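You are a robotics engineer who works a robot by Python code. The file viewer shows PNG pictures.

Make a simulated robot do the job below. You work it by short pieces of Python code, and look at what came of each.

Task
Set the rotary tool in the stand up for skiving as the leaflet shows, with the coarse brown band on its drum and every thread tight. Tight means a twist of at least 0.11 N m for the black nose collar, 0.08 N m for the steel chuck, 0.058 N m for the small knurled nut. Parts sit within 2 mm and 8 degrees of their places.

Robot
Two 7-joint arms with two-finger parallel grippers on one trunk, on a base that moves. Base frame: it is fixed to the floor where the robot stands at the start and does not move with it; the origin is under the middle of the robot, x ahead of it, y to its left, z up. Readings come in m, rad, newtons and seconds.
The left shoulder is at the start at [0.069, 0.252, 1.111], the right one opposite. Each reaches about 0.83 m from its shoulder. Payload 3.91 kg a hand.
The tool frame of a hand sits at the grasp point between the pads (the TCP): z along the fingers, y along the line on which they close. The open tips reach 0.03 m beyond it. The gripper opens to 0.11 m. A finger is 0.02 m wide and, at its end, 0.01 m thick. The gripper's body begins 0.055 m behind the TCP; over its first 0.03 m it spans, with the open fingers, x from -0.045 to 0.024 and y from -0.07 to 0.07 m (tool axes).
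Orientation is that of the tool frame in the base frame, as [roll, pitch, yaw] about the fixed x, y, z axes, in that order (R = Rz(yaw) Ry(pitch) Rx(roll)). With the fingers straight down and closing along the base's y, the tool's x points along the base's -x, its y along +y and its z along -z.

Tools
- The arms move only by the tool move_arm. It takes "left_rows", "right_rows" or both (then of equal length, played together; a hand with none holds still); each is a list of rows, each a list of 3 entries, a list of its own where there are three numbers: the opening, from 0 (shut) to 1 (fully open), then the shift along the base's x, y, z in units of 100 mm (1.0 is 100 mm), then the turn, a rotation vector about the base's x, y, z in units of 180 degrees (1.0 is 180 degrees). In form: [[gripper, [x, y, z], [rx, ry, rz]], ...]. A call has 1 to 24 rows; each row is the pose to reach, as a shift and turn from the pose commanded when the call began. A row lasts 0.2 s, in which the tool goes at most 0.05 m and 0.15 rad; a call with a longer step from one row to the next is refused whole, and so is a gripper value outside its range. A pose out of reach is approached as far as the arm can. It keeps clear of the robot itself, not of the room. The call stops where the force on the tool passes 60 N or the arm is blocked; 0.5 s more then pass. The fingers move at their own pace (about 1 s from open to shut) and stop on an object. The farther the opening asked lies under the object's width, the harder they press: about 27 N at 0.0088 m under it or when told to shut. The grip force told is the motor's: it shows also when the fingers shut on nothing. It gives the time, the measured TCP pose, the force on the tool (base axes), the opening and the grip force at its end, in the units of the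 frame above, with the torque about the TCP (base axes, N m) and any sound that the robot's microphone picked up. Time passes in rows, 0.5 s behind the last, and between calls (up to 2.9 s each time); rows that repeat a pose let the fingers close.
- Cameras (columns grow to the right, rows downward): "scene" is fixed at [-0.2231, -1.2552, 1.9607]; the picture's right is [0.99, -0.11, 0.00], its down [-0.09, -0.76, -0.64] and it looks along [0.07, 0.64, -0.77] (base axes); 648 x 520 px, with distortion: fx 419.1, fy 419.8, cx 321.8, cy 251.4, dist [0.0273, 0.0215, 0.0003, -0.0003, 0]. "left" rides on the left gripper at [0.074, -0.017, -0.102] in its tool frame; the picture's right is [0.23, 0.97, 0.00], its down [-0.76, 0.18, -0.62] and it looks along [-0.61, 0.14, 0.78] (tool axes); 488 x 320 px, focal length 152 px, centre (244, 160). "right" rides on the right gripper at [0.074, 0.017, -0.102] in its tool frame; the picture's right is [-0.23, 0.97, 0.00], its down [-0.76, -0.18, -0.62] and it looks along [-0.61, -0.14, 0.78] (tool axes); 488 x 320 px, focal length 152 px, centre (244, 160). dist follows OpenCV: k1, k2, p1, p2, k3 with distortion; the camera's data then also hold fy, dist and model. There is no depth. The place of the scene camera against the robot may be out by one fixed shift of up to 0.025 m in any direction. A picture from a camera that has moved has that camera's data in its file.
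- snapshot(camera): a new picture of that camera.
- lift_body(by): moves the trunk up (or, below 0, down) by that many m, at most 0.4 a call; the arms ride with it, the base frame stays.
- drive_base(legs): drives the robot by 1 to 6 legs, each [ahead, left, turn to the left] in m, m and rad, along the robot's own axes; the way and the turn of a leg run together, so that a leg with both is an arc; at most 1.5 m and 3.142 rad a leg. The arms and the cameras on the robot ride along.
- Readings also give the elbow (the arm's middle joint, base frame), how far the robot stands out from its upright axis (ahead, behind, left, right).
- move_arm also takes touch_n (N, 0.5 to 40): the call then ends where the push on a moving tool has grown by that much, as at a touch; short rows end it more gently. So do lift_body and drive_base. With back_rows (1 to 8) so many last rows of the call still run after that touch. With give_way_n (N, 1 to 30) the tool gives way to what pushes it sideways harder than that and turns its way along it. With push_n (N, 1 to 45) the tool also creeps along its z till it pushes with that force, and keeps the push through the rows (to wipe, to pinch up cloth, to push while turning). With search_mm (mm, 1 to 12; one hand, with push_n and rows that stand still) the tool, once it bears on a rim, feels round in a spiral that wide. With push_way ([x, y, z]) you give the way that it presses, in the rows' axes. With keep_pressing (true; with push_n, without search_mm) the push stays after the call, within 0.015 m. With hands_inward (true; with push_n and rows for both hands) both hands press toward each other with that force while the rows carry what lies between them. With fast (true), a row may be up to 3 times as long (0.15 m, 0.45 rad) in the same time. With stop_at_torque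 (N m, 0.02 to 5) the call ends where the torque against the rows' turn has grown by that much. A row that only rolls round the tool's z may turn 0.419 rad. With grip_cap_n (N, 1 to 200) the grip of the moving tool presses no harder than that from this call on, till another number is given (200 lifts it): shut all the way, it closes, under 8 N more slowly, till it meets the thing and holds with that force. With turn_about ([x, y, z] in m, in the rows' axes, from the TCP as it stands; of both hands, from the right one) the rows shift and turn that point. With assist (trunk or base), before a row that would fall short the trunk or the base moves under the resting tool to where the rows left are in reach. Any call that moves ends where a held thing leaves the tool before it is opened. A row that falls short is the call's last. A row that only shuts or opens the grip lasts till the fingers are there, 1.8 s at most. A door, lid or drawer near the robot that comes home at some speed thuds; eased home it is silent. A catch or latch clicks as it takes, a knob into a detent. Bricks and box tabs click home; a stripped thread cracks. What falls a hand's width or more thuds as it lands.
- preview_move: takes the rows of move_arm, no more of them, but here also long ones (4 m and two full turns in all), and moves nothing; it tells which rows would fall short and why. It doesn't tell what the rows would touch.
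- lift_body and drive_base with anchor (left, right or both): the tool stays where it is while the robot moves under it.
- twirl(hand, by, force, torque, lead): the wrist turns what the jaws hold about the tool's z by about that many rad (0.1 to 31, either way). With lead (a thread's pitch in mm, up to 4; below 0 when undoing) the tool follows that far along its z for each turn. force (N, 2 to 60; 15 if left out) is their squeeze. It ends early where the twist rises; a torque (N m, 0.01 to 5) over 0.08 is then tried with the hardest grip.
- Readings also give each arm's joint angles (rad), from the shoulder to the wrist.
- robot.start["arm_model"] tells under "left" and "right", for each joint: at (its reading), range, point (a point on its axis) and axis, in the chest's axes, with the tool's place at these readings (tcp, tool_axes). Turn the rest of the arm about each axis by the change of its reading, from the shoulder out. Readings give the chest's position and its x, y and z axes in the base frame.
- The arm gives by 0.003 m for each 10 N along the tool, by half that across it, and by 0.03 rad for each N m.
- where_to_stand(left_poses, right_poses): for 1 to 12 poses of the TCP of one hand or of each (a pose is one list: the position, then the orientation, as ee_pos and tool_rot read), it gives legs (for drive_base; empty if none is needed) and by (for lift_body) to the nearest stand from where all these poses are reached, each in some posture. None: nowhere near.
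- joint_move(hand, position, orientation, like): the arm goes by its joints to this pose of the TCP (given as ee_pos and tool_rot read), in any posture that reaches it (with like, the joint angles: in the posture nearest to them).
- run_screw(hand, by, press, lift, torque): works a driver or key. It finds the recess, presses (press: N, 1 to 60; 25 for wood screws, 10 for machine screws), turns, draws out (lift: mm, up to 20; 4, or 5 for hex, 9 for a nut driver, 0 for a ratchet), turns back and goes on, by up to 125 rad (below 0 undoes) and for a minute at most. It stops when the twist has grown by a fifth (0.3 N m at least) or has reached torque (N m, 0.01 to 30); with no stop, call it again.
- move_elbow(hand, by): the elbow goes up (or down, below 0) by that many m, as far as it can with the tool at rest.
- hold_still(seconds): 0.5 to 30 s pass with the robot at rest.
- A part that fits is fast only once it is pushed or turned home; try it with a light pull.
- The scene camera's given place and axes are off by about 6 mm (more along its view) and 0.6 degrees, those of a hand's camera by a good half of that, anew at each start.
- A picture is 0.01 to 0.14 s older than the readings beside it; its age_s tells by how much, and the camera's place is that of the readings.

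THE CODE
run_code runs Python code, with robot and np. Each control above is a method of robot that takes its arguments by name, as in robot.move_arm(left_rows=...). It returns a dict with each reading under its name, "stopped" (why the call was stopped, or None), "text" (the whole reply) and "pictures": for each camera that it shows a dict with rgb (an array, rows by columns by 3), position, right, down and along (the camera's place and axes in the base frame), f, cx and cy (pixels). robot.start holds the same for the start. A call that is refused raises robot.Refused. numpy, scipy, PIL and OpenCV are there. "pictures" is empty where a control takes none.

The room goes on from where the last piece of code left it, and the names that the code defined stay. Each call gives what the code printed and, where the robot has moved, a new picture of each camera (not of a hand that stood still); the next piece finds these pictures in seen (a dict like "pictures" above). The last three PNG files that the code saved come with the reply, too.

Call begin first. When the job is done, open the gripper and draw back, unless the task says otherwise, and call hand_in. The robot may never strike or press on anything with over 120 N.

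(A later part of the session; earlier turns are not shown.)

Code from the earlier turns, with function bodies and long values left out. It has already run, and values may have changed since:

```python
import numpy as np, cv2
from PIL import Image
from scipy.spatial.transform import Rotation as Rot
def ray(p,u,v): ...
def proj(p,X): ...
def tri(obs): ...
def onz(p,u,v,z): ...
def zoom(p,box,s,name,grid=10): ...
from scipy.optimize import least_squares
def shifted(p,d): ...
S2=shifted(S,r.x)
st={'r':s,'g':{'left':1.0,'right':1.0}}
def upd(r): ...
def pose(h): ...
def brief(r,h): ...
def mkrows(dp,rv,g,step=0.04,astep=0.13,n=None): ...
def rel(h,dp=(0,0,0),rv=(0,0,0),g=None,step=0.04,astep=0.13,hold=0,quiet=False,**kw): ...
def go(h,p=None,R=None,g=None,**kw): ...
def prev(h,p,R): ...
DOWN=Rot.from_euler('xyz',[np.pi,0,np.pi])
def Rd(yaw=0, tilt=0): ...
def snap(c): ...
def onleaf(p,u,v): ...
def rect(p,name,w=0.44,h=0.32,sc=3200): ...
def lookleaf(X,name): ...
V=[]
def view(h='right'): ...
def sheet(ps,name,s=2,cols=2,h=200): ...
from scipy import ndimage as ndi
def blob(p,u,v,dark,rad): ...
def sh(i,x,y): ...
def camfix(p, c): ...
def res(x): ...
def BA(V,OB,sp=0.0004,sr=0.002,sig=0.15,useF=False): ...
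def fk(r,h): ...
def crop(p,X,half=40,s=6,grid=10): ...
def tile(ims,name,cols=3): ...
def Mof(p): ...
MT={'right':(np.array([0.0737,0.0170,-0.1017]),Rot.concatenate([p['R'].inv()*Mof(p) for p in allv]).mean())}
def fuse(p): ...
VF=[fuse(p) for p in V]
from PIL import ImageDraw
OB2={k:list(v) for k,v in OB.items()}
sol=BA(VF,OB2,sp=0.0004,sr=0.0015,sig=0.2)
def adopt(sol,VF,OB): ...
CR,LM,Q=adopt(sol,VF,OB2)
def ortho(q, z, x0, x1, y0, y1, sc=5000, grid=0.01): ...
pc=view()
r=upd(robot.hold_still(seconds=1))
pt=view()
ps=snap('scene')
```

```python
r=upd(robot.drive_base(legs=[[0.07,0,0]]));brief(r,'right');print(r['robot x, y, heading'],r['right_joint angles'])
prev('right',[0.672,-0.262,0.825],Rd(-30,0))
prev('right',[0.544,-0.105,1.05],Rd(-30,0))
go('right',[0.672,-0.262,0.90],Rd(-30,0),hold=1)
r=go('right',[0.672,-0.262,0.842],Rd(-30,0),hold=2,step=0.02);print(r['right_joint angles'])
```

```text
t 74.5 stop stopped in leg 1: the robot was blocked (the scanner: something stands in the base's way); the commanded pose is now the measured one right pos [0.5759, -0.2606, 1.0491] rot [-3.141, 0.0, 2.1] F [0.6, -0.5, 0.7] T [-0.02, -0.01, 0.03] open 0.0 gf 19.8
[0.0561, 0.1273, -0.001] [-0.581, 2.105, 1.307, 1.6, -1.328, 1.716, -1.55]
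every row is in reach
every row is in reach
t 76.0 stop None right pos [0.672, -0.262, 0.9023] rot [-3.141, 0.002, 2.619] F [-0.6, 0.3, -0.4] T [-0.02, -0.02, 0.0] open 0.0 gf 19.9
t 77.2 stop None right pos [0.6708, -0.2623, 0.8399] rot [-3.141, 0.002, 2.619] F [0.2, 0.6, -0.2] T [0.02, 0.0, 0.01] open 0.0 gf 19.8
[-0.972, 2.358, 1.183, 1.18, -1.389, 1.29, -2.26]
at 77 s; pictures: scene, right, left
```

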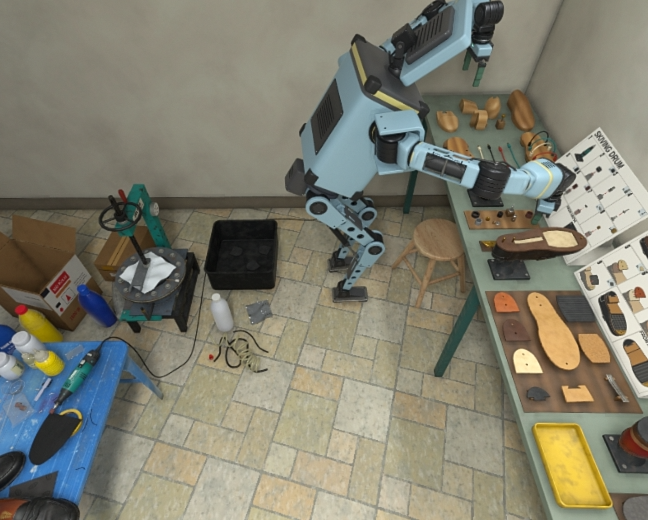

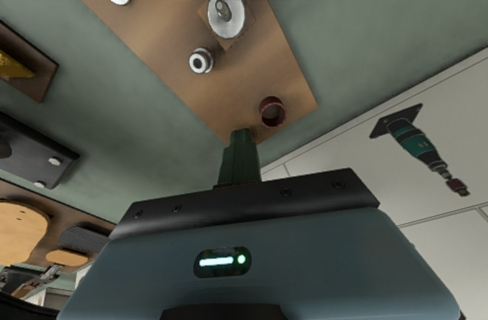

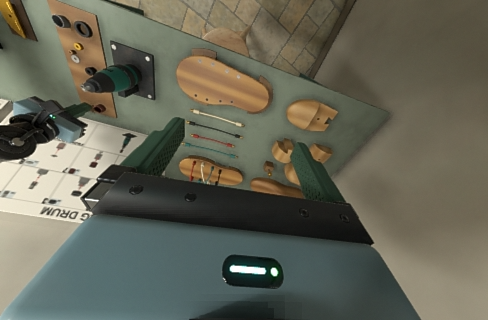

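```python
r=rel('right',(0,0,-0.02),step=0.001,touch_n=2.0)
print(r['text'])
r=upd(robot.hold_still(seconds=1));brief(r,'right')
pt=view();V.pop();print(fuse(pt)['tcp'])
```

```text
t 79.1 stop stopped in row 7 (right hand): the force on the tool changed by as much as was asked; the commanded pose now lies on the row's line, as far along as the tool got right pos [0.6711, -0.2637, 0.8366] rot [-3.141, 0.002, 2.619] F [-0.1, 0.1, 0.1] T [0.02, -0.02, 0.01] open 0.0 gf 19.5
t: 79.1
left_ee_pos: [0.4835, 0.1886, 1.1786]
left_tool_rot: [-3.141, 0.002, 3.141]
left_wrist_force: [-0.7, -0.6, 0.3]
left_torque: [-0.01, -0.01, 0.02]
left_opening: 0.1101
left_gripper_force: 0.1
left_joint angles: [2.573, 0.346, -1.36, 1.614, 2.068, -1.897, 1.401]
left_elbow: [0.409, 0.4697, 1.2565]
right_ee_pos: [0.6711, -0.2637, 0.8366]
right_tool_rot: [-3.141, 0.002, 2.619]
right_wrist_force: [-0.1, 0.1, 0.1]
right_torque: [0.02, -0.02, 0.01]
right_opening: 0.0
right_gripper_force: 19.5
right_joint angles: [-0.979, 2.363, 1.18, 1.168, -1.388, 1.283, -2.267]
right_elbow: [0.3863, -0.3369, 1.109]
right joints allow a turn about the tool's z of: [5.411, -0.698]
trunk travel left (down, up): [-0.365, 0.149]
robot x, y, heading: [0.0561, 0.1273, -0.001]
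stands out: [0.664, 0.302, 0.405, 0.539]
chest position: [0.1097, 0.1298, 1.1095]
chest axes: [[0.8685, 0.0, -0.4957], [0.0, 1.0, 0.0], [0.4957, 0.0, 0.8685]]
stops so far: 1
stopped in row 7 (right hand): the force on the tool changed by as much as was asked; the commanded pose now lies on the row's line, as far along as the tool got
t 80.1 stop None right pos [0.6711, -0.2637, 0.8366] rot [-3.141, 0.001, 2.618] F [-0.2, -0.1, -0.5] T [0.02, 0.02, 0.0] open 0.0 gf 20.6
[ 0.6715 -0.2637  0.8362]
at 80 s; pictures: scene, right
```

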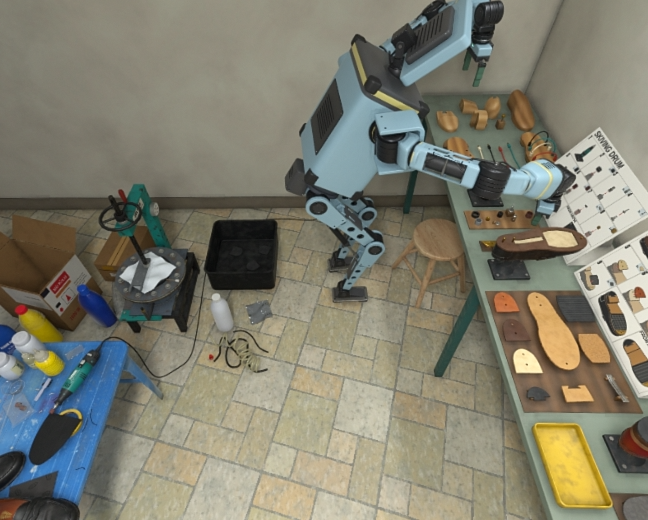

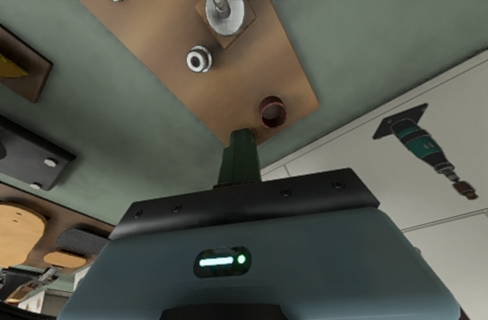

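```python
def steps(h,d,n,fmax=3.0,f0=None,pr=True):
    out=[]
    for i in range(n):
        rows=[[st['g'][h],list(np.array(d)*10),[0,0,0]]]*4
        r=upd(robot.move_arm(**{h+'_rows':rows}));f=np.array(r[h+'_wrist_force']);out.append((r[h+'_ee_pos'],f))
        if pr:print(i,r[h+'_ee_pos'],f,r[h+'_torque'],r['stopped'] or '')
        if np.linalg.norm(f-(0 if f0 is None else f0))>fmax or r['stopped']:break
    return out
o=steps('right',(0,0,-0.0005),20,3.0)
print(st['r']['text'])
pt=view();V.pop();print(fuse(pt)['tcp'])
```

```text
0 [0.6711, -0.2638, 0.8366] [ 0.3 -0.3  2.2] [0.02, 0.01, -0.03] 
1 [0.6711, -0.2637, 0.8366] [ 0.4 -0.2  1.9] [0.01, 0.02, 0.03] 
2 [0.6711, -0.2638, 0.8366] [-1.1 -1.   5. ] [0.0, 0.03, 0.03] 
t: 82.8
left_ee_pos: [0.4832, 0.1887, 1.1787]
left_tool_rot: [-3.141, 0.002, 3.141]
left_wrist_force: [-0.8, -0.6, -0.7]
left_mean force: [-0.05, -0.21, 0.03]
left_torque: [-0.03, 0.03, 0.01]
left_opening: 0.1101
left_gripper_force: 0.1
left_joint angles: [2.573, 0.346, -1.36, 1.614, 2.068, -1.897, 1.401]
left_elbow: [0.409, 0.4697, 1.2565]
right_ee_pos: [0.6711, -0.2638, 0.8366]
right_tool_rot: [-3.141, 0.001, 2.618]
right_wrist_force: [-1.1, -1.0, 5.0]
right_mean force: [0.22, -0.22, 4.74]
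right_torque: [0.0, 0.03, 0.03]
right_opening: 0.0
right_gripper_force: 19.5
right_joint angles: [-0.979, 2.363, 1.18, 1.166, -1.386, 1.281, -2.267]
right_elbow: [0.3863, -0.3369, 1.109]
right joints allow a turn about the tool's z of: [5.411, -0.698]
trunk travel left (down, up): [-0.365, 0.149]
robot x, y, heading: [0.0561, 0.1273, -0.001]
stands out: [0.664, 0.303, 0.405, 0.539]
chest position: [0.1094, 0.13, 1.1095]
chest axes: [[0.8687, -0.0001, -0.4954], [0.0, 1.0, -0.0001], [0.4954, 0.0001, 0.8687]]
stops so far: 1
[ 0.6715 -0.2637  0.8362]
at 83 s; pictures: scene
```

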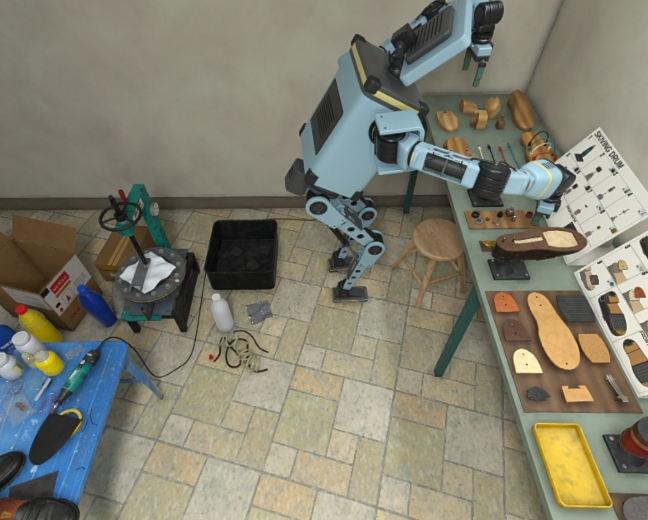

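```python
rel('right',(0,0,0.06),step=0.02)
def toolcam(h,c):
    t,Rm=MT[h];M=Rm.as_matrix();return camfix(dict(position=t,right=M[:,0],down=M[:,1],along=M[:,2],f=152.4,cx=244,cy=160),c)
tc=toolcam('right',CR)
for uv,y in [((298.3,116.3),0.055),((186.5,140.3),-0.055)]:
    o,d=ray(tc,*uv);print(o+d*(y-o[1])/d[1])
o,d=ray(tc,239.5,128.7);print(o+d*(0.01-o[0])/d[0])
# board height in the model from its corners
for nm,ob in dict(nl=[(3,313.7,73.8),(4,354,38.5),(6,141.5,41),(7,157.5,119)],nr=[(3,223.5,87),(5,161,48.5),(6,173.5,115.5),(7,210,148.5),(8,244,155.5)]).items():
    print(nm,tri([(Q[i],u,v) for i,u,v in ob]))
```

```text
t 83.8 stop None right pos [0.6719, -0.262, 0.8967] rot [-3.141, 0.003, 2.618] F [-0.4, 0.4, 0.3] T [0.01, 0.0, -0.01] open 0.0 gf 20.1
[0.0115 0.055  0.0303]
[ 0.0107 -0.055   0.0312]
[ 0.01   -0.0001  0.0335]
nl (array([ 0.439 , -0.1687,  0.7979]), [array([-0.5, -0.1]), array([-1. ,  0.6]), array([-0. , -0.8]), array([-0.4,  0.6])])
nr (array([ 0.431 , -0.2624,  0.7991]), [array([-0.1,  0.4]), array([-0.2, -0.2]), array([ 0.6, -0.3]), array([-1.1,  0.4]), array([ 0.7, -0.4])])
at 84 s; pictures: scene, right
```

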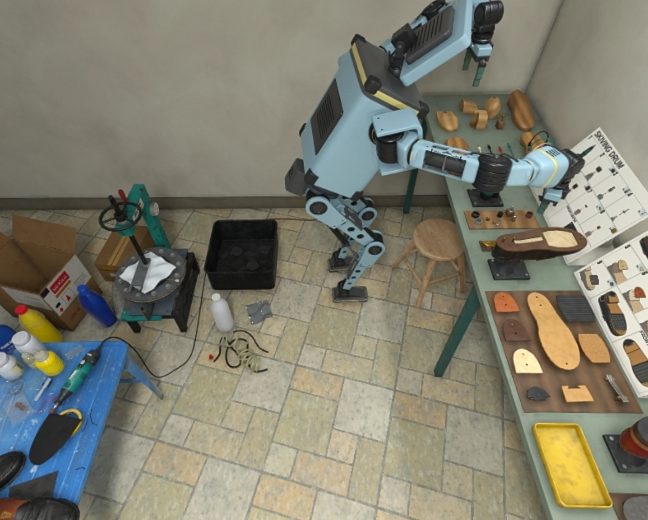

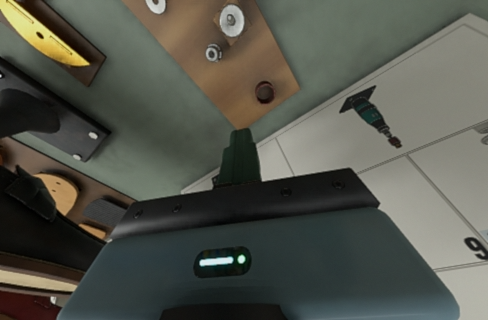

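```python
q=camfix(fuse(pt),CR)
im=zoom(q,(0,0,340,200),4,None,grid=20);d=ImageDraw.Draw(im)
LM['bfl']=onz(Q[1],296.5,158,0.8)
for k in LM:
    u,v=proj(q,LM[k]);d.ellipse([(u+.5)*4-3,(v+.5)*4-3,(u+.5)*4+3,(v+.5)*4+3],outline=(255,0,0));d.text((u*4+8,v*4),k,fill=(255,0,0))
LM.pop('bfl')
im.save('a.png')
print(tri([(Q[0],249,154),(Q[4],211,175),(Q[6],346,92),(Q[11],282.5,171.5)]))
print(tri([(Q[0],291.7,149.7),(Q[5],353,115),(Q[10],247,162.3),(Q[11],297.3,143.5),(q,318.5,104.3)]))
tile([zoom(p,(165,105,215,165),10,None,5) for p in (V[7],)]+[zoom(p,(285,100,335,160),10,None,5) for p in (V[7],)]+[zoom(pc,(215,110,265,170),10,None,5)],'b.png')
```

```text
(array([ 0.6948, -0.286 ,  0.7919]), [array([0.6, 0.6]), array([-1.3, -0.3]), array([ 1.2, -2.1]), array([-1.1, -0. ])])
(array([ 0.6973, -0.1909,  0.7979]), [array([-0.3, -0.3]), array([-0.5, -1.6]), array([0.2, 0.1]), array([0.2, 0.8]), array([0.8, 0.9])])
at 84 s; pictures: a.png, b.png
```

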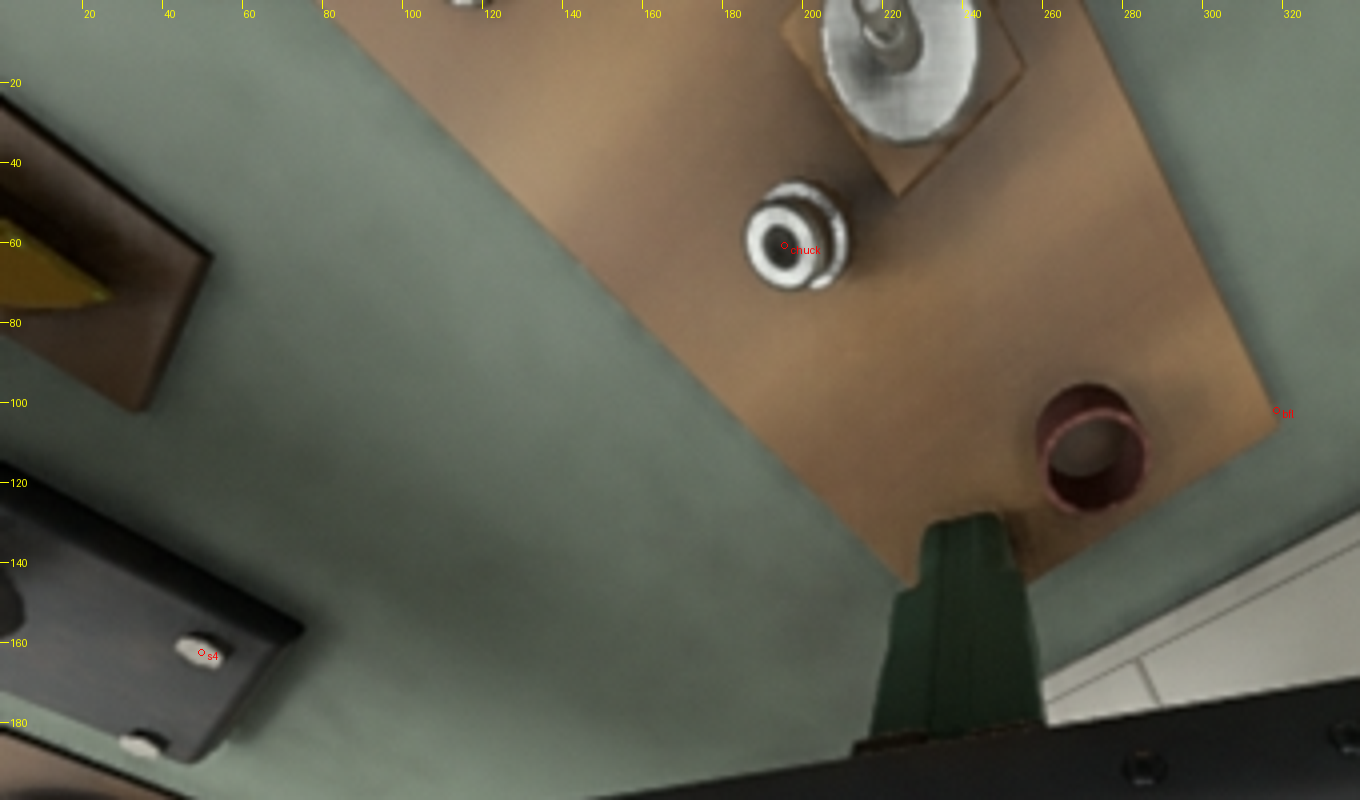

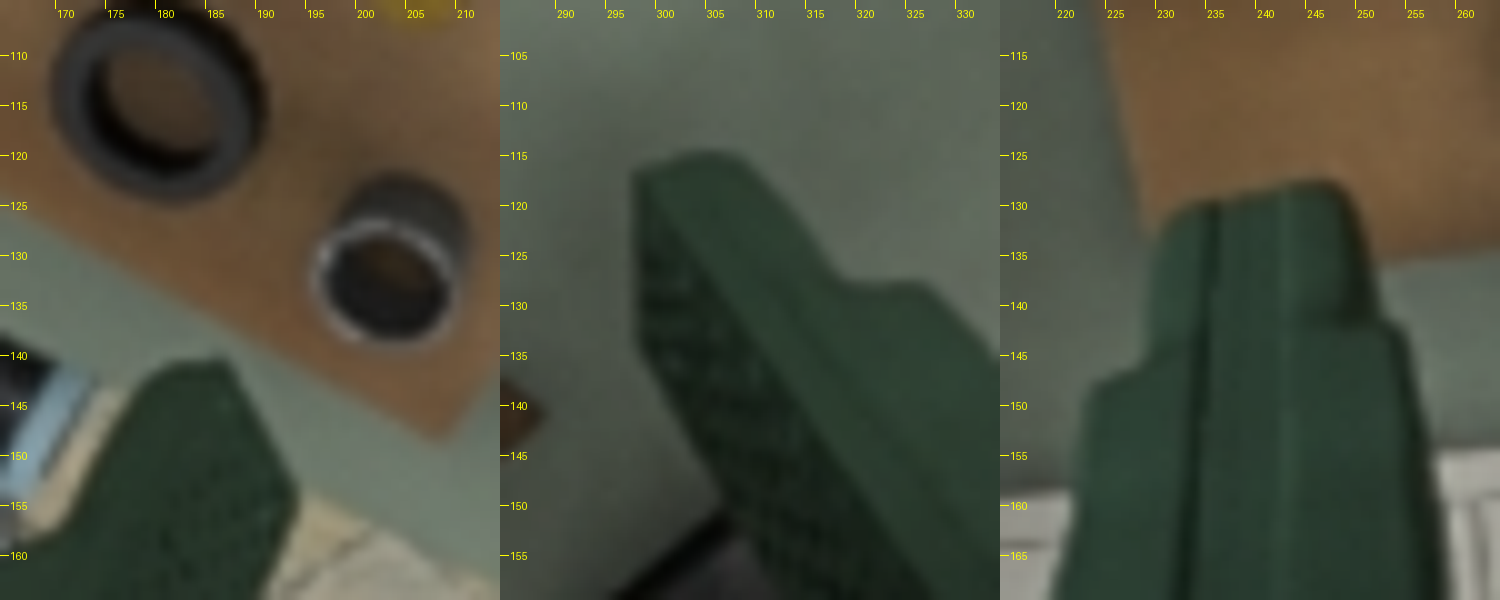

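```python
for uv,y in [((297.7,116.3),0.055),((298.1,134.2),0.055),((186.9,140.1),-0.055),((194.4,154.5),-0.055)]:
    o,d=ray(tc,*uv);print(o+d*(y-o[1])/d[1])
def Rside(az,dn):
    # fingers point along azimuth az (deg), dn deg below level, camera on top
    a=np.radians(az);t=np.radians(dn)
    z=np.array([np.cos(a)*np.cos(t),np.sin(a)*np.cos(t),-np.sin(t)]);x=np.array([np.cos(a)*np.sin(t),np.sin(a)*np.sin(t),np.cos(t)])
    return Rot.from_matrix(np.stack([x,np.cross(z,x),z],1))
print(st['r']['left_joint angles'],st['r']['left_ee_pos'])
for az in (-90,-60,-45):
    R=Rside(az,10);print(az,np.degrees((R*pose('left')[1].inv()).as_rotvec()),R.as_euler('xyz'))
    prev('left',np.array([0.5443,-0.1047,0.96])-R.as_matrix()[:,2]*0.10,R)
```

```text
[0.0107 0.055  0.0323]
[-0.0079  0.055   0.0316]
[ 0.0104 -0.055   0.0321]
[-0.0079 -0.055   0.0317]
[2.573, 0.346, -1.36, 1.614, 2.068, -1.897, 1.401] [0.4834, 0.1887, 1.1787]
-90 [-61.9065  61.9869  73.679 ] [-3.1416 -1.3963 -1.5708]
every row is in reach
-60 [-81.4092  47.0721  96.8619] [ 3.1416 -1.3963 -1.0472]
every row is in reach
-45 [-90.7257  37.6489 107.9346] [ 3.1416 -1.3963 -0.7854]
left hand would fall short: row 11 (row 11: the arm would meet the robot's body; short by 0.026 m and 0.227 rad; another posture of the arm reaches the last pose; with assist the robot looks for a place from which the rows are in reach)
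at 84 s; pictures: scene
```

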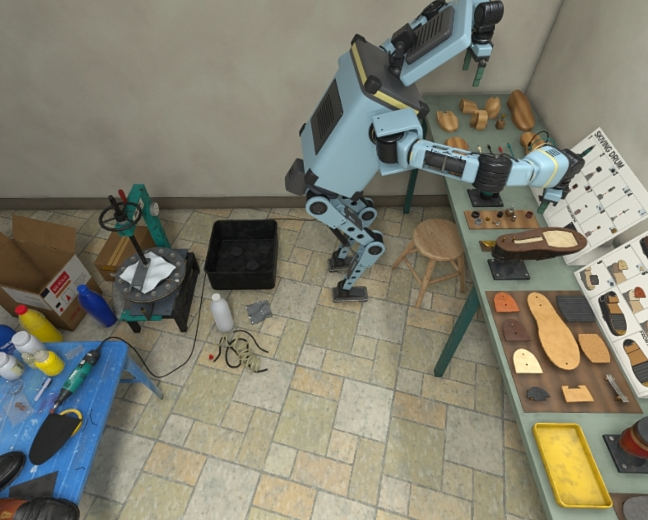

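```python
TIPZ=0.036;AX=np.array([0.5443,-0.1047])
RL=Rside(-90,10)
r=go('left',[0.53,0.10,1.08],RL,hold=1);print(r['left_joint angles'],r['left_elbow'])
```

```text
t 87.4 stop None left pos [0.5308, 0.1001, 1.0784] rot [-3.139, -1.396, -1.575] F [-0.1, -0.2, 0.6] T [-0.01, 0.02, -0.01] open 0.1101 gf 0.1
[1.962, 0.674, -1.382, 1.929, 2.334, -0.45, 2.316] [0.4046, 0.5631, 1.0706]
at 87 s; pictures: scene, left
```

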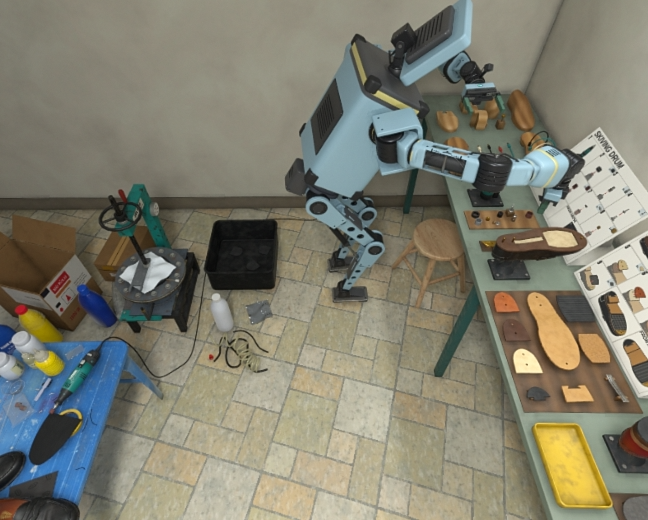

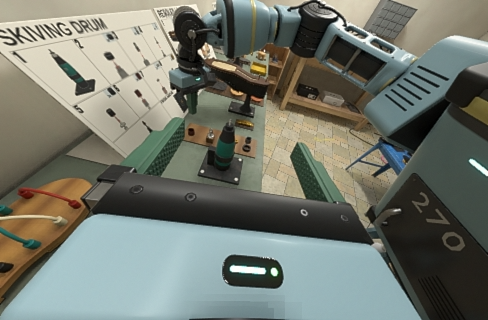

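```python
go('right',[0.60,-0.27,1.0],Rd(-30,0),g=0.5,quiet=True)
VL=[]
def viewL():
    p=view('left');V.pop();VL.append(p);return p
viewL()
RL=Rside(-90,15)
for pos in ([0.56,0.05,1.02],[0.51,0.02,0.98],[0.538,0.0,0.95]):
    r=go('left',pos,RL,hold=1,step=0.025);print(r['left_joint angles'],r['left_elbow']);viewL()
sheet(VL,'a.png')
```

```text
t 89.9 stop None left pos [0.5604, 0.0493, 1.0218] rot [3.124, -1.309, -1.553] F [-0.8, -0.6, -0.5] T [-0.02, 0.01, 0.0] open 0.1101 gf 0.2
[1.969, 0.496, -1.499, 1.742, 2.293, -0.44, 2.283] [0.4328, 0.5128, 1.066]
t 91.0 stop None left pos [0.5091, 0.0197, 0.9801] rot [-3.128, -1.309, -1.583] F [-1.0, -0.1, 0.4] T [0.04, 0.01, -0.03] open 0.1101 gf 0.0
[2.0, 0.457, -1.679, 1.878, 2.171, -0.195, 2.388] [0.4351, 0.5025, 1.0702]
t 91.9 stop None left pos [0.5386, 0.0015, 0.9485] rot [-3.128, -1.308, -1.581] F [0.3, -0.5, -1.0] T [-0.02, -0.01, -0.01] open 0.1101 gf 0.1
[1.854, 0.375, -1.578, 1.703, 2.178, -0.302, 2.262] [0.4417, 0.4746, 1.0243]
at 92 s; pictures: scene, right, left, a.png
```

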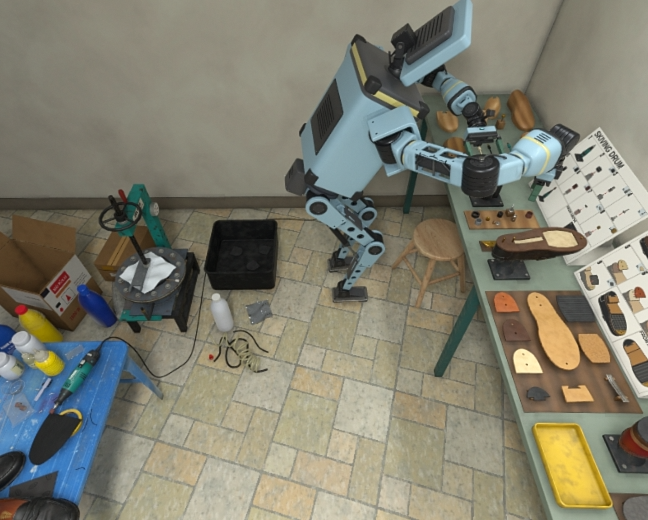

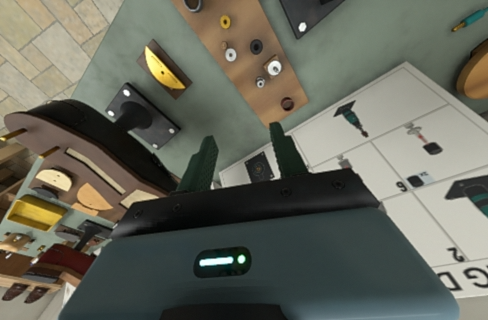

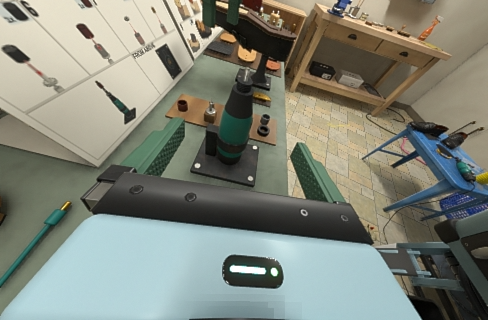

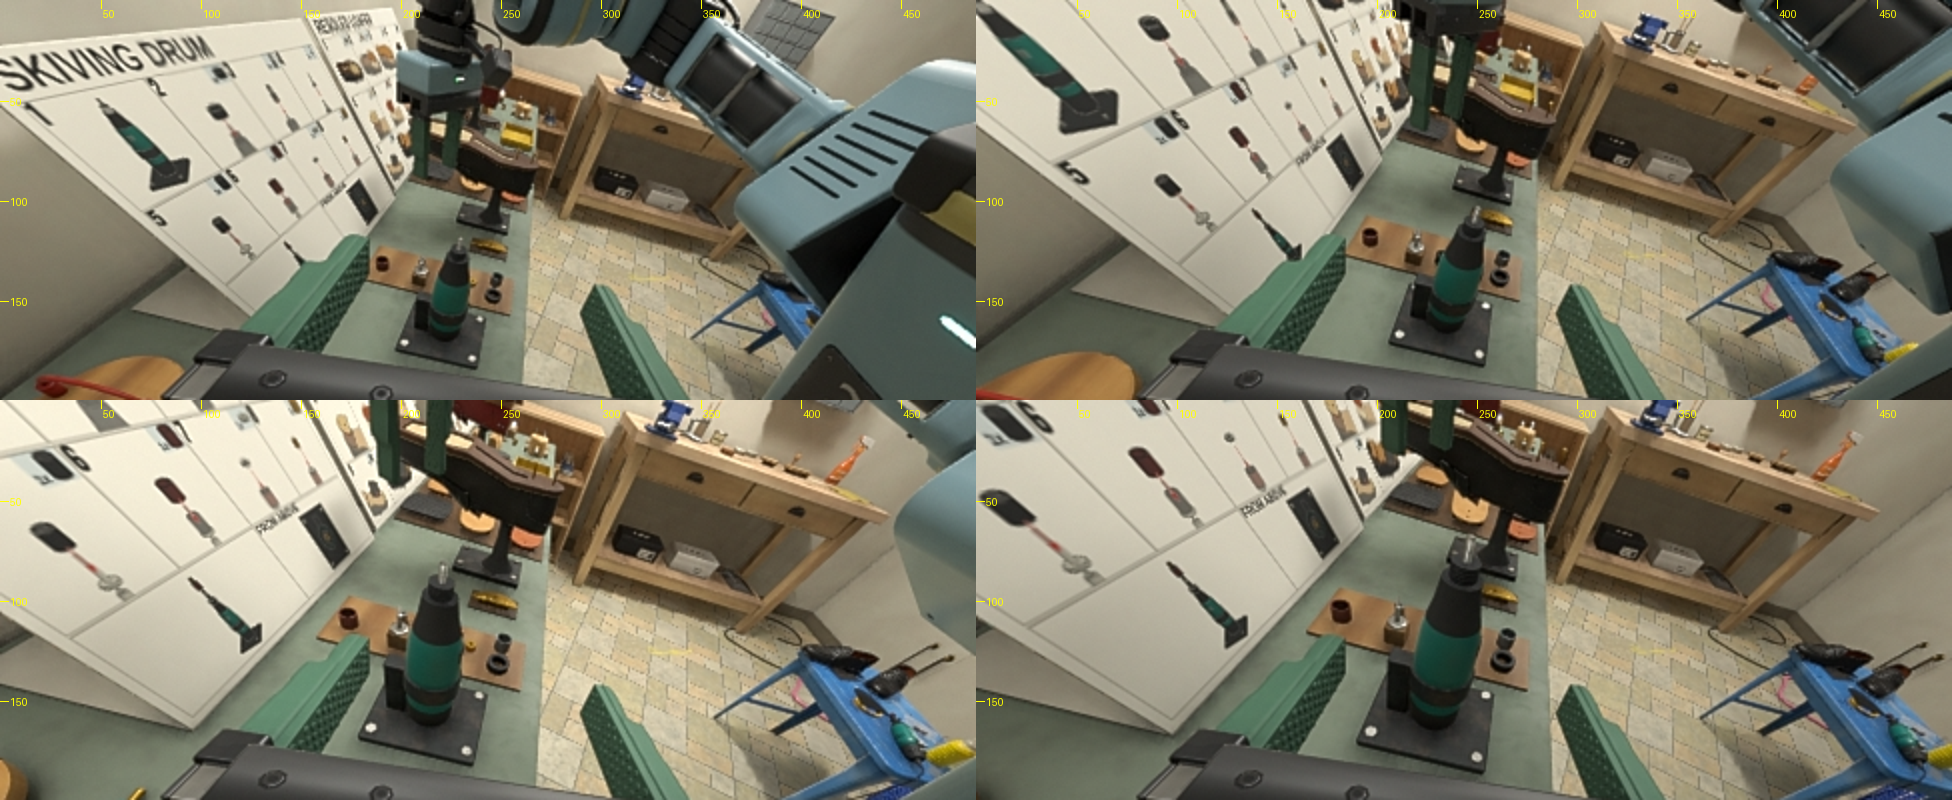

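```python
r=go('left',[0.54,-0.05,0.938],RL,hold=1,step=0.015);viewL()
MT['left']=(np.array([0.0737,-0.0170,-0.1017]),Rot.concatenate([p['R'].inv()*Mof(p) for p in VL]).mean())
def s2(i,x,y): return (i,(x-(i%2)*976)/2-.25,(y-(i//2)*400)/2-.25)
OL={'s6':[s2(0,405,346),s2(1,1400,334),s2(2,370,729),s2(3,1369,735)],'s5':[s2(0,468,357),s2(1,1479,354),s2(2,466,750),s2(3,1475,757)],'s1':[s2(0,479,319),s2(1,1484,306),s2(2,481,698),s2(3,1485,699)],'tip':[s2(0,460,238),s2(1,1476,207),s2(2,443,563),s2(3,1469,538)]}
VLF=[fuse(p) for p in VL]
for k in ('s1','s5','s6'): OL[k]=[(i,*blob(VL[i],u,v,0,4)) for i,u,v in OL[k]]
def resL(c):
    return np.concatenate([c[:3]/0.004*0.3,c[3:]/0.007*0.3]+[proj(camfix(VLF[i],c),LM[k])-[u,v] for k in OL for i,u,v in OL[k]])
sl=least_squares(resL,np.zeros(6),x_scale=0.001);CL=sl.x;print(CL,np.round(sl.fun,1))
def profile(q,c,z0,z1,half=0.03,sc=12000,grid=0.005,gain=1.0):
    # vertical plane through the axis point c, facing the camera
    n=np.r_[c[:2]-q['position'][:2],0];n/=np.linalg.norm(n);ex=np.cross(n,[0,0,1.])
    a=-half+np.arange(int(2*half*sc))/sc;zs=z1-np.arange(int((z1-z0)*sc))/sc
    X=np.r_[c[:2],0]+a[None,:,None]*ex+zs[:,None,None]*np.array([0,0,1.])
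    uv=proj(q,X).astype(np.float32)
    img=cv2.remap(q['rgb'],uv[...,0],uv[...,1],cv2.INTER_CUBIC)
    img=(255*(img/255.)**(1/gain)).astype(np.uint8)
    im=Image.fromarray(img);d=ImageDraw.Draw(im)
    for z in np.arange(np.ceil(z0/grid)*grid,z1,grid): d.line([(0,(z1-z)*sc),(8,(z1-z)*sc)],fill=(255,255,0));d.text((10,(z1-z)*sc-5),'%.3f'%z,fill=(255,255,0))
    for x in np.arange(-np.floor(half/grid)*grid,half,grid): d.line([((x+half)*sc,0),((x+half)*sc,8)],fill=(255,255,0));d.text(((x+half)*sc-6,10),'%d'%round(x*1000),fill=(255,255,0))
    for y in range(24,im.size[1],16): d.line([(half*sc,y),(half*sc,y+3)],fill=(255,0,0))
    return im
ql=camfix(VLF[-1],CL);print(ql['position'])
profile(ql,AX,0.92,1.0,gain=1.5).save('a.png')
```

```text
t 93.3 stop None left pos [0.5407, -0.0509, 0.9395] rot [3.122, -1.307, -1.552] F [0.7, 0.3, -0.9] T [-0.01, -0.01, -0.03] open 0.1101 gf 0.1
[ 0.0028  0.0011 -0.0001 -0.0011 -0.0032  0.0064] [ 0.2  0.1 -0.  -0.  -0.1  0.3  0.1  0.1  0.2 -0.1 -0.1  0.3  0.1 -0.1  0.1 -0.1 -0.  -0.4 -0.3  0.  -0.3 -0.2  0.1 -0.  -0.  -0.2 -0.4  0.2 -0.4  0.   0.2
  0.3  0.8  0.5 -0.6  0.1  0.4 -0.3]
[0.5554 0.0286 1.0376]
at 93 s; pictures: scene, left, a.png
```

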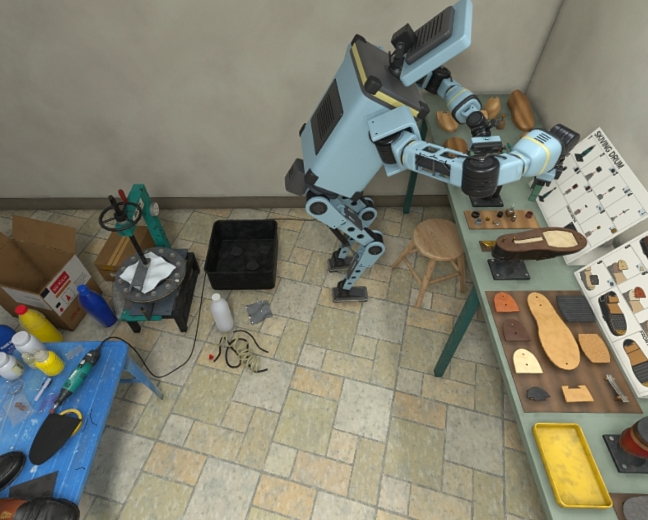

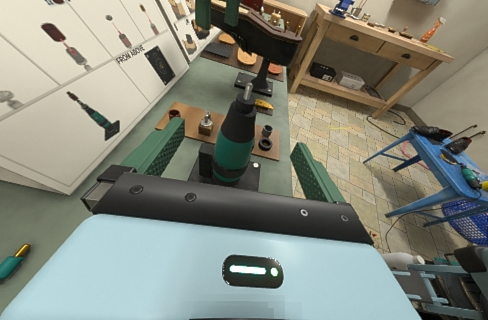

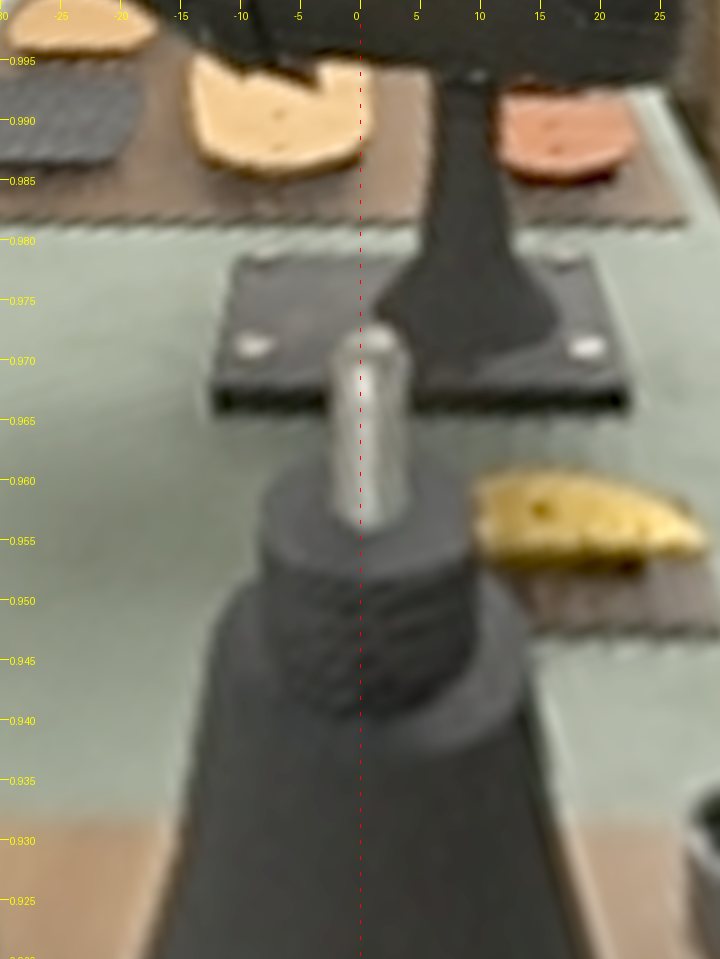

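```python
from scipy.optimize import minimize
def samp(q,uv):
    if 'spl' not in q: q['spl']=[ndi.spline_filter(np.sqrt(q['rgb'][...,c].astype(float)+4)) for c in range(3)]
    return np.stack([ndi.map_coordinates(a,[uv[...,1],uv[...,0]],prefilter=False,mode='nearest') for a in q['spl']],-1)
def circ(x,y,z,r,th): return np.stack([x+r*np.cos(th),y+r*np.sin(th),z+0*th],-1)
def edge_score(q,x,y,z,r,th):
    a=proj(q,circ(x,y,z,r,th));t=proj(q,circ(x,y,z,r,th+0.01))-a;t/=np.linalg.norm(t,axis=1)[:,None];n=t[:,::-1]*[1,-1]
    return np.linalg.norm(samp(q,a+0.6*n)-samp(q,a-0.6*n),axis=1)
def arc(q,x,y,half):
    a0=np.arctan2(y-q['position'][1],x-q['position'][0]);return a0+np.radians(np.linspace(-half,half,40))
def fitc(qs,x,y,z,r,half=100,free=(1,1,1,1)):
    x0=np.array([x,y,z,r]);fr=np.array(free,bool);ths=[arc(q,x,y,half) for q in qs]
    def f(d):
        v=x0.copy();v[fr]+=d*0.001
        return -sum(np.sqrt(edge_score(q,*v,th)+0.05).mean() for q,th in zip(qs,ths))
    n=fr.sum();s_=minimize(f,np.zeros(n),method='Nelder-Mead',options=dict(initial_simplex=np.r_[np.zeros((1,n)),0.5*np.eye(n)],xatol=0.01,fatol=1e-4))
    v=x0.copy();v[fr]+=s_.x*0.001;return v
def overlay(q,circles,half=22,s=8,X=None,gain=1.4):
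    u,v=proj(q,np.mean([c[:3] for c in circles],0) if X is None else X);x0,y0=int(u-half),int(v-half)
    qq=dict(rgb=(255*(q['rgb']/255.)**(1/gain)).astype(np.uint8))
    im=zoom(qq,(x0,y0,x0+2*half,y0+2*half),s,None,0);d=ImageDraw.Draw(im)
    for c,col in zip(circles,[(255,0,0),(0,255,0),(0,255,255),(255,255,0),(255,0,255)]*3):
        for a,b in proj(q,circ(*c,np.linspace(0,2*np.pi,37))): d.ellipse([(a-x0+.5)*s-.8,(b-y0+.5)*s-.8,(a-x0+.5)*s+.8,(b-y0+.5)*s+.8],fill=col)
    return im
PT={};ims=[]
for k,g0,vs in [('collar',(0.4715,-0.199,0.812,0.015),(2,4,6,7,8)),('band',(0.6385,-0.229,0.819,0.011),(0,1,4,6,13)),('drum',(0.563,-0.2115,0.818,0.0095),(1,2,5,7,8)),('flange',(0.603,-0.207,0.822,0.0105),(1,5,6,7,8)),('nut',(0.5106,-0.225,0.810,0.0075),(1,2,5,6,7)),('washer',(0.5423,-0.2479,0.8024,0.009),(1,2,4,6,7))]:
    v=fitc([Q[i] for i in vs],*g0);PT[k]=v;print(k,v)
    ims+=[overlay(Q[i],[v,np.r_[v[:2],0.80,v[3]]],half=20,s=7) for i in vs]
tile(ims,'a.png',5)
```

```text
collar [ 0.4719 -0.1996  0.8115  0.0147]
band [ 0.638  -0.2292  0.8191  0.0092]
drum [ 0.5619 -0.2114  0.8183  0.0093]
flange [ 0.6004 -0.2079  0.8257  0.01  ]
nut [ 0.5106 -0.2251  0.8099  0.007 ]
washer [ 0.5426 -0.2477  0.8027  0.0086]
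at 93 s; pictures: a.png
```

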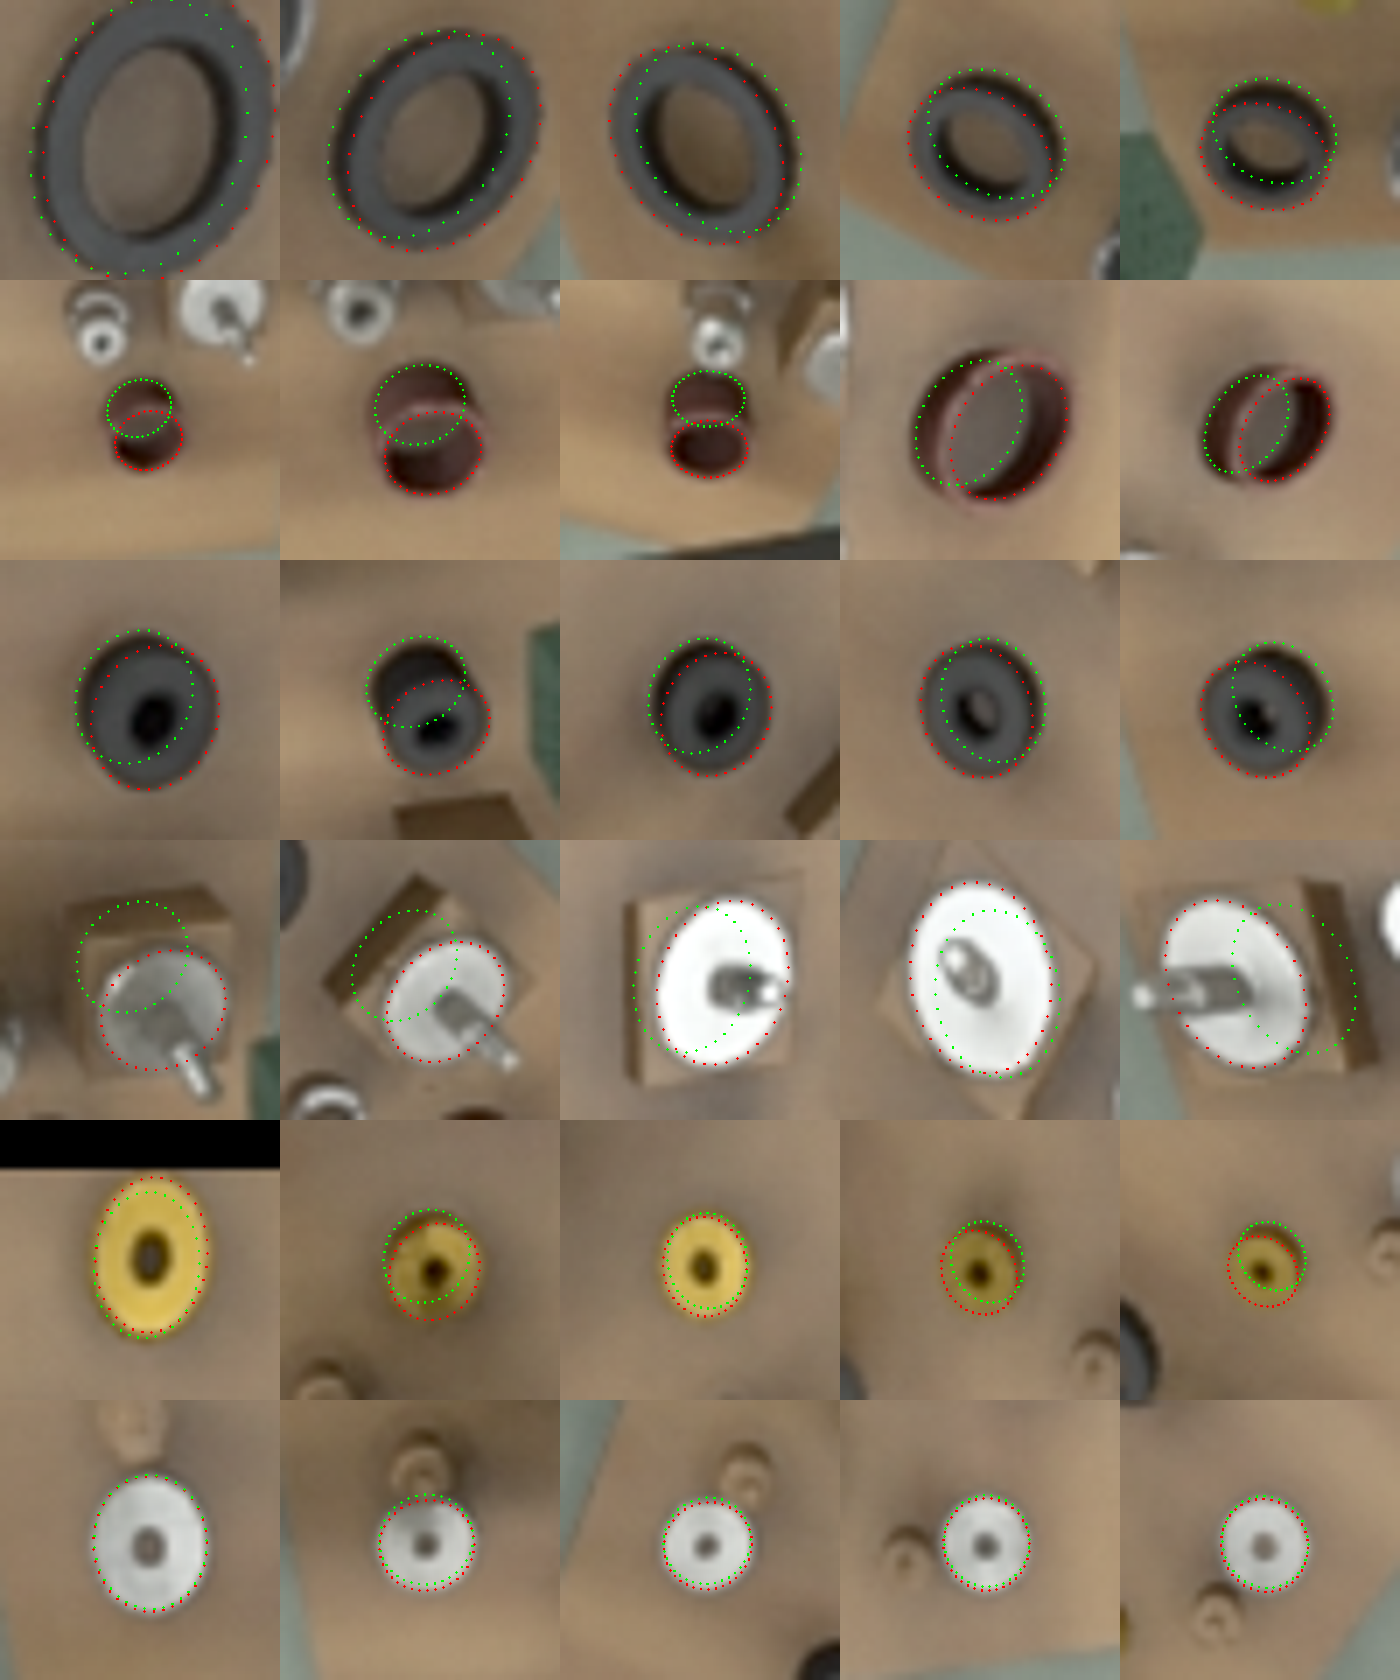

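```python
st['yaw']=-30
def curyaw():
    R=pose('right')[1];x=(R*DOWN.inv()).as_matrix()[:,0];a=np.degrees(np.arctan2(x[1],x[0]))
    ref=-(st['r']['right_joint angles'][6]+2.15)*57.3
    return a+360*np.round((ref-a)/360)
def goy(p,yaw=None,**kw):
    y0=curyaw();p0=pose('right')[0];p=np.asarray(p,float)
    if yaw is None: yaw=st['yaw']
    n=max(1,int(np.ceil(abs(yaw-y0)/150)))
    for i in range(n):
        k=dict(kw)
        if i<n-1:k['quiet']=True;k['hold']=0
        r=go('right',p0+(p-p0)*(i+1)/n,Rd(y0+(yaw-y0)*(i+1)/n),**k)
        if r['stopped']:break
    st['yaw']=yaw;return r
def look():
    p=view();V.pop();return camfix(fuse(p),CR)
def lookL():
    p=view('left');V.pop();return camfix(fuse(p),CL)
def axis_at(q,z):
    d=q['R'].as_matrix()[:,2];return q['tcp']+d*(z-q['tcp'][2])/d[2]
def meas(v,half=100):
    q=look();w=fitc([q],*v,half=half,free=(1,1,0,0));e=w[:2]-axis_at(q,v[2])[:2]
    print('tcp',q['tcp'],'tilt',q['R'].as_matrix()[:2,2],'part',w,'err mm',e*1000);return q,w,e
def servo(v,n=3,tol=0.00035,half=100):
    for i in range(n):
        q,w,e=meas(v,half)
        if np.linalg.norm(e)<tol:break
        rel('right',[*e,0],hold=2,quiet=True)
    else: q,w,e=meas(v,half)
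    return q,w,e
goy([0.50,-0.26,1.0],-265,g=0.042/0.11)
r=goy([*PT['collar'][:2],0.90],-265,hold=1);print(r['right_joint angles'],r['right_elbow'])
q,w,e=meas(PT['collar'])
tile([overlay(q,[w],half=50,s=6)],'a.png')
```

```text
t 100.4 stop None right pos [0.4997, -0.2595, 0.9996] rot [-3.14, 0.004, -1.479] F [-0.1, -0.3, 0.7] T [-0.04, 0.03, -0.03] open 0.0424 gf 0.1
t 101.5 stop None right pos [0.4718, -0.199, 0.9011] rot [3.137, -0.002, -1.481] F [0.7, -0.3, 0.1] T [0.0, 0.02, -0.02] open 0.0424 gf 0.1
[-0.513, 1.977, 0.909, 2.168, -1.487, 1.33, 2.403] [0.2689, -0.4187, 1.1632]
tcp [ 0.4721 -0.2     0.9008] tilt [-0.0033 -0.0019] part [ 0.4723 -0.1993  0.8115  0.0147] err mm [0.4556 0.8213]
at 102 s; pictures: scene, right, a.png
```

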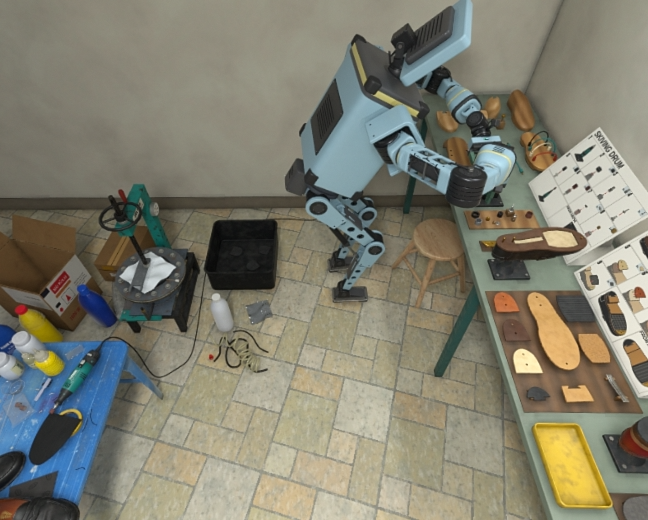

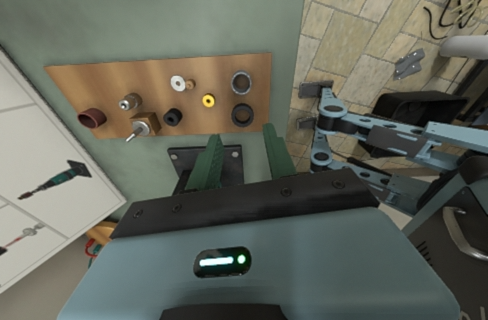

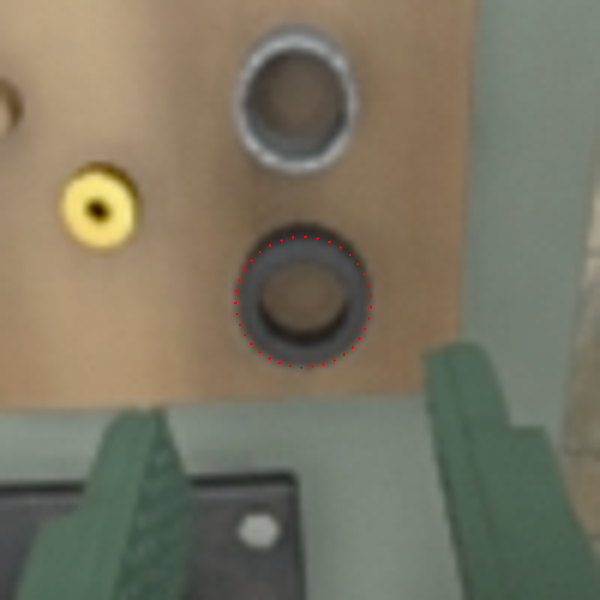

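```python
goy([*w[:2],0.855],hold=2,step=0.015,touch_n=4)
q,w,e=servo(PT['collar'])
r=rel('right',(0,0,0.8385-q['tcp'][2]),step=0.004,hold=2,touch_n=4)
q,w,e=servo(PT['collar'])
ql=lookL()
tile([overlay(q,[w],half=45,s=7),overlay(ql,[w],half=45,s=7)],'a.png')
```

```text
t 104.0 stop None right pos [0.4725, -0.1992, 0.8548] rot [3.137, -0.002, -1.481] F [0.1, -0.4, 0.1] T [0.0, 0.01, -0.01] open 0.0424 gf 0.0
tcp [ 0.4724 -0.201   0.854 ] tilt [-0.0039 -0.0023] part [ 0.4713 -0.1999  0.8115  0.0147] err mm [-0.9193  1.1172]
tcp [ 0.4728 -0.1988  0.8546] tilt [-0.0034 -0.002 ] part [ 0.4717 -0.1986  0.8115  0.0147] err mm [-1.001   0.3587]
tcp [ 0.4716 -0.199   0.8541] tilt [-0.0039 -0.0017] part [ 0.4722 -0.1992  0.8115  0.0147] err mm [ 0.7471 -0.1436]
tcp [ 0.4717 -0.1991  0.8542] tilt [-0.0038 -0.0017] part [ 0.4722 -0.1993  0.8115  0.0147] err mm [ 0.6508 -0.1107]
t 107.4 stop None right pos [0.4705, -0.1976, 0.839] rot [3.137, -0.002, -1.481] F [0.0, 0.3, -0.1] T [0.01, 0.01, -0.04] open 0.0424 gf 0.0
tcp [ 0.4703 -0.1986  0.8386] tilt [-0.0038 -0.0022] part [ 0.4713 -0.1996  0.8115  0.0147] err mm [ 1.0946 -0.9897]
tcp [ 0.4727 -0.2004  0.8384] tilt [-0.0026 -0.0018] part [ 0.4717 -0.2005  0.8115  0.0147] err mm [-0.925 -0.043]
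tcp [ 0.4719 -0.2001  0.838 ] tilt [-0.0045 -0.001 ] part [ 0.472  -0.2006  0.8115  0.0147] err mm [ 0.1663 -0.4393]
tcp [ 0.4723 -0.1999  0.8394] tilt [-0.0036 -0.0025] part [ 0.4724 -0.1984  0.8115  0.0147] err mm [0.2212 1.6288]
at 110 s; pictures: scene, right, a.png
```

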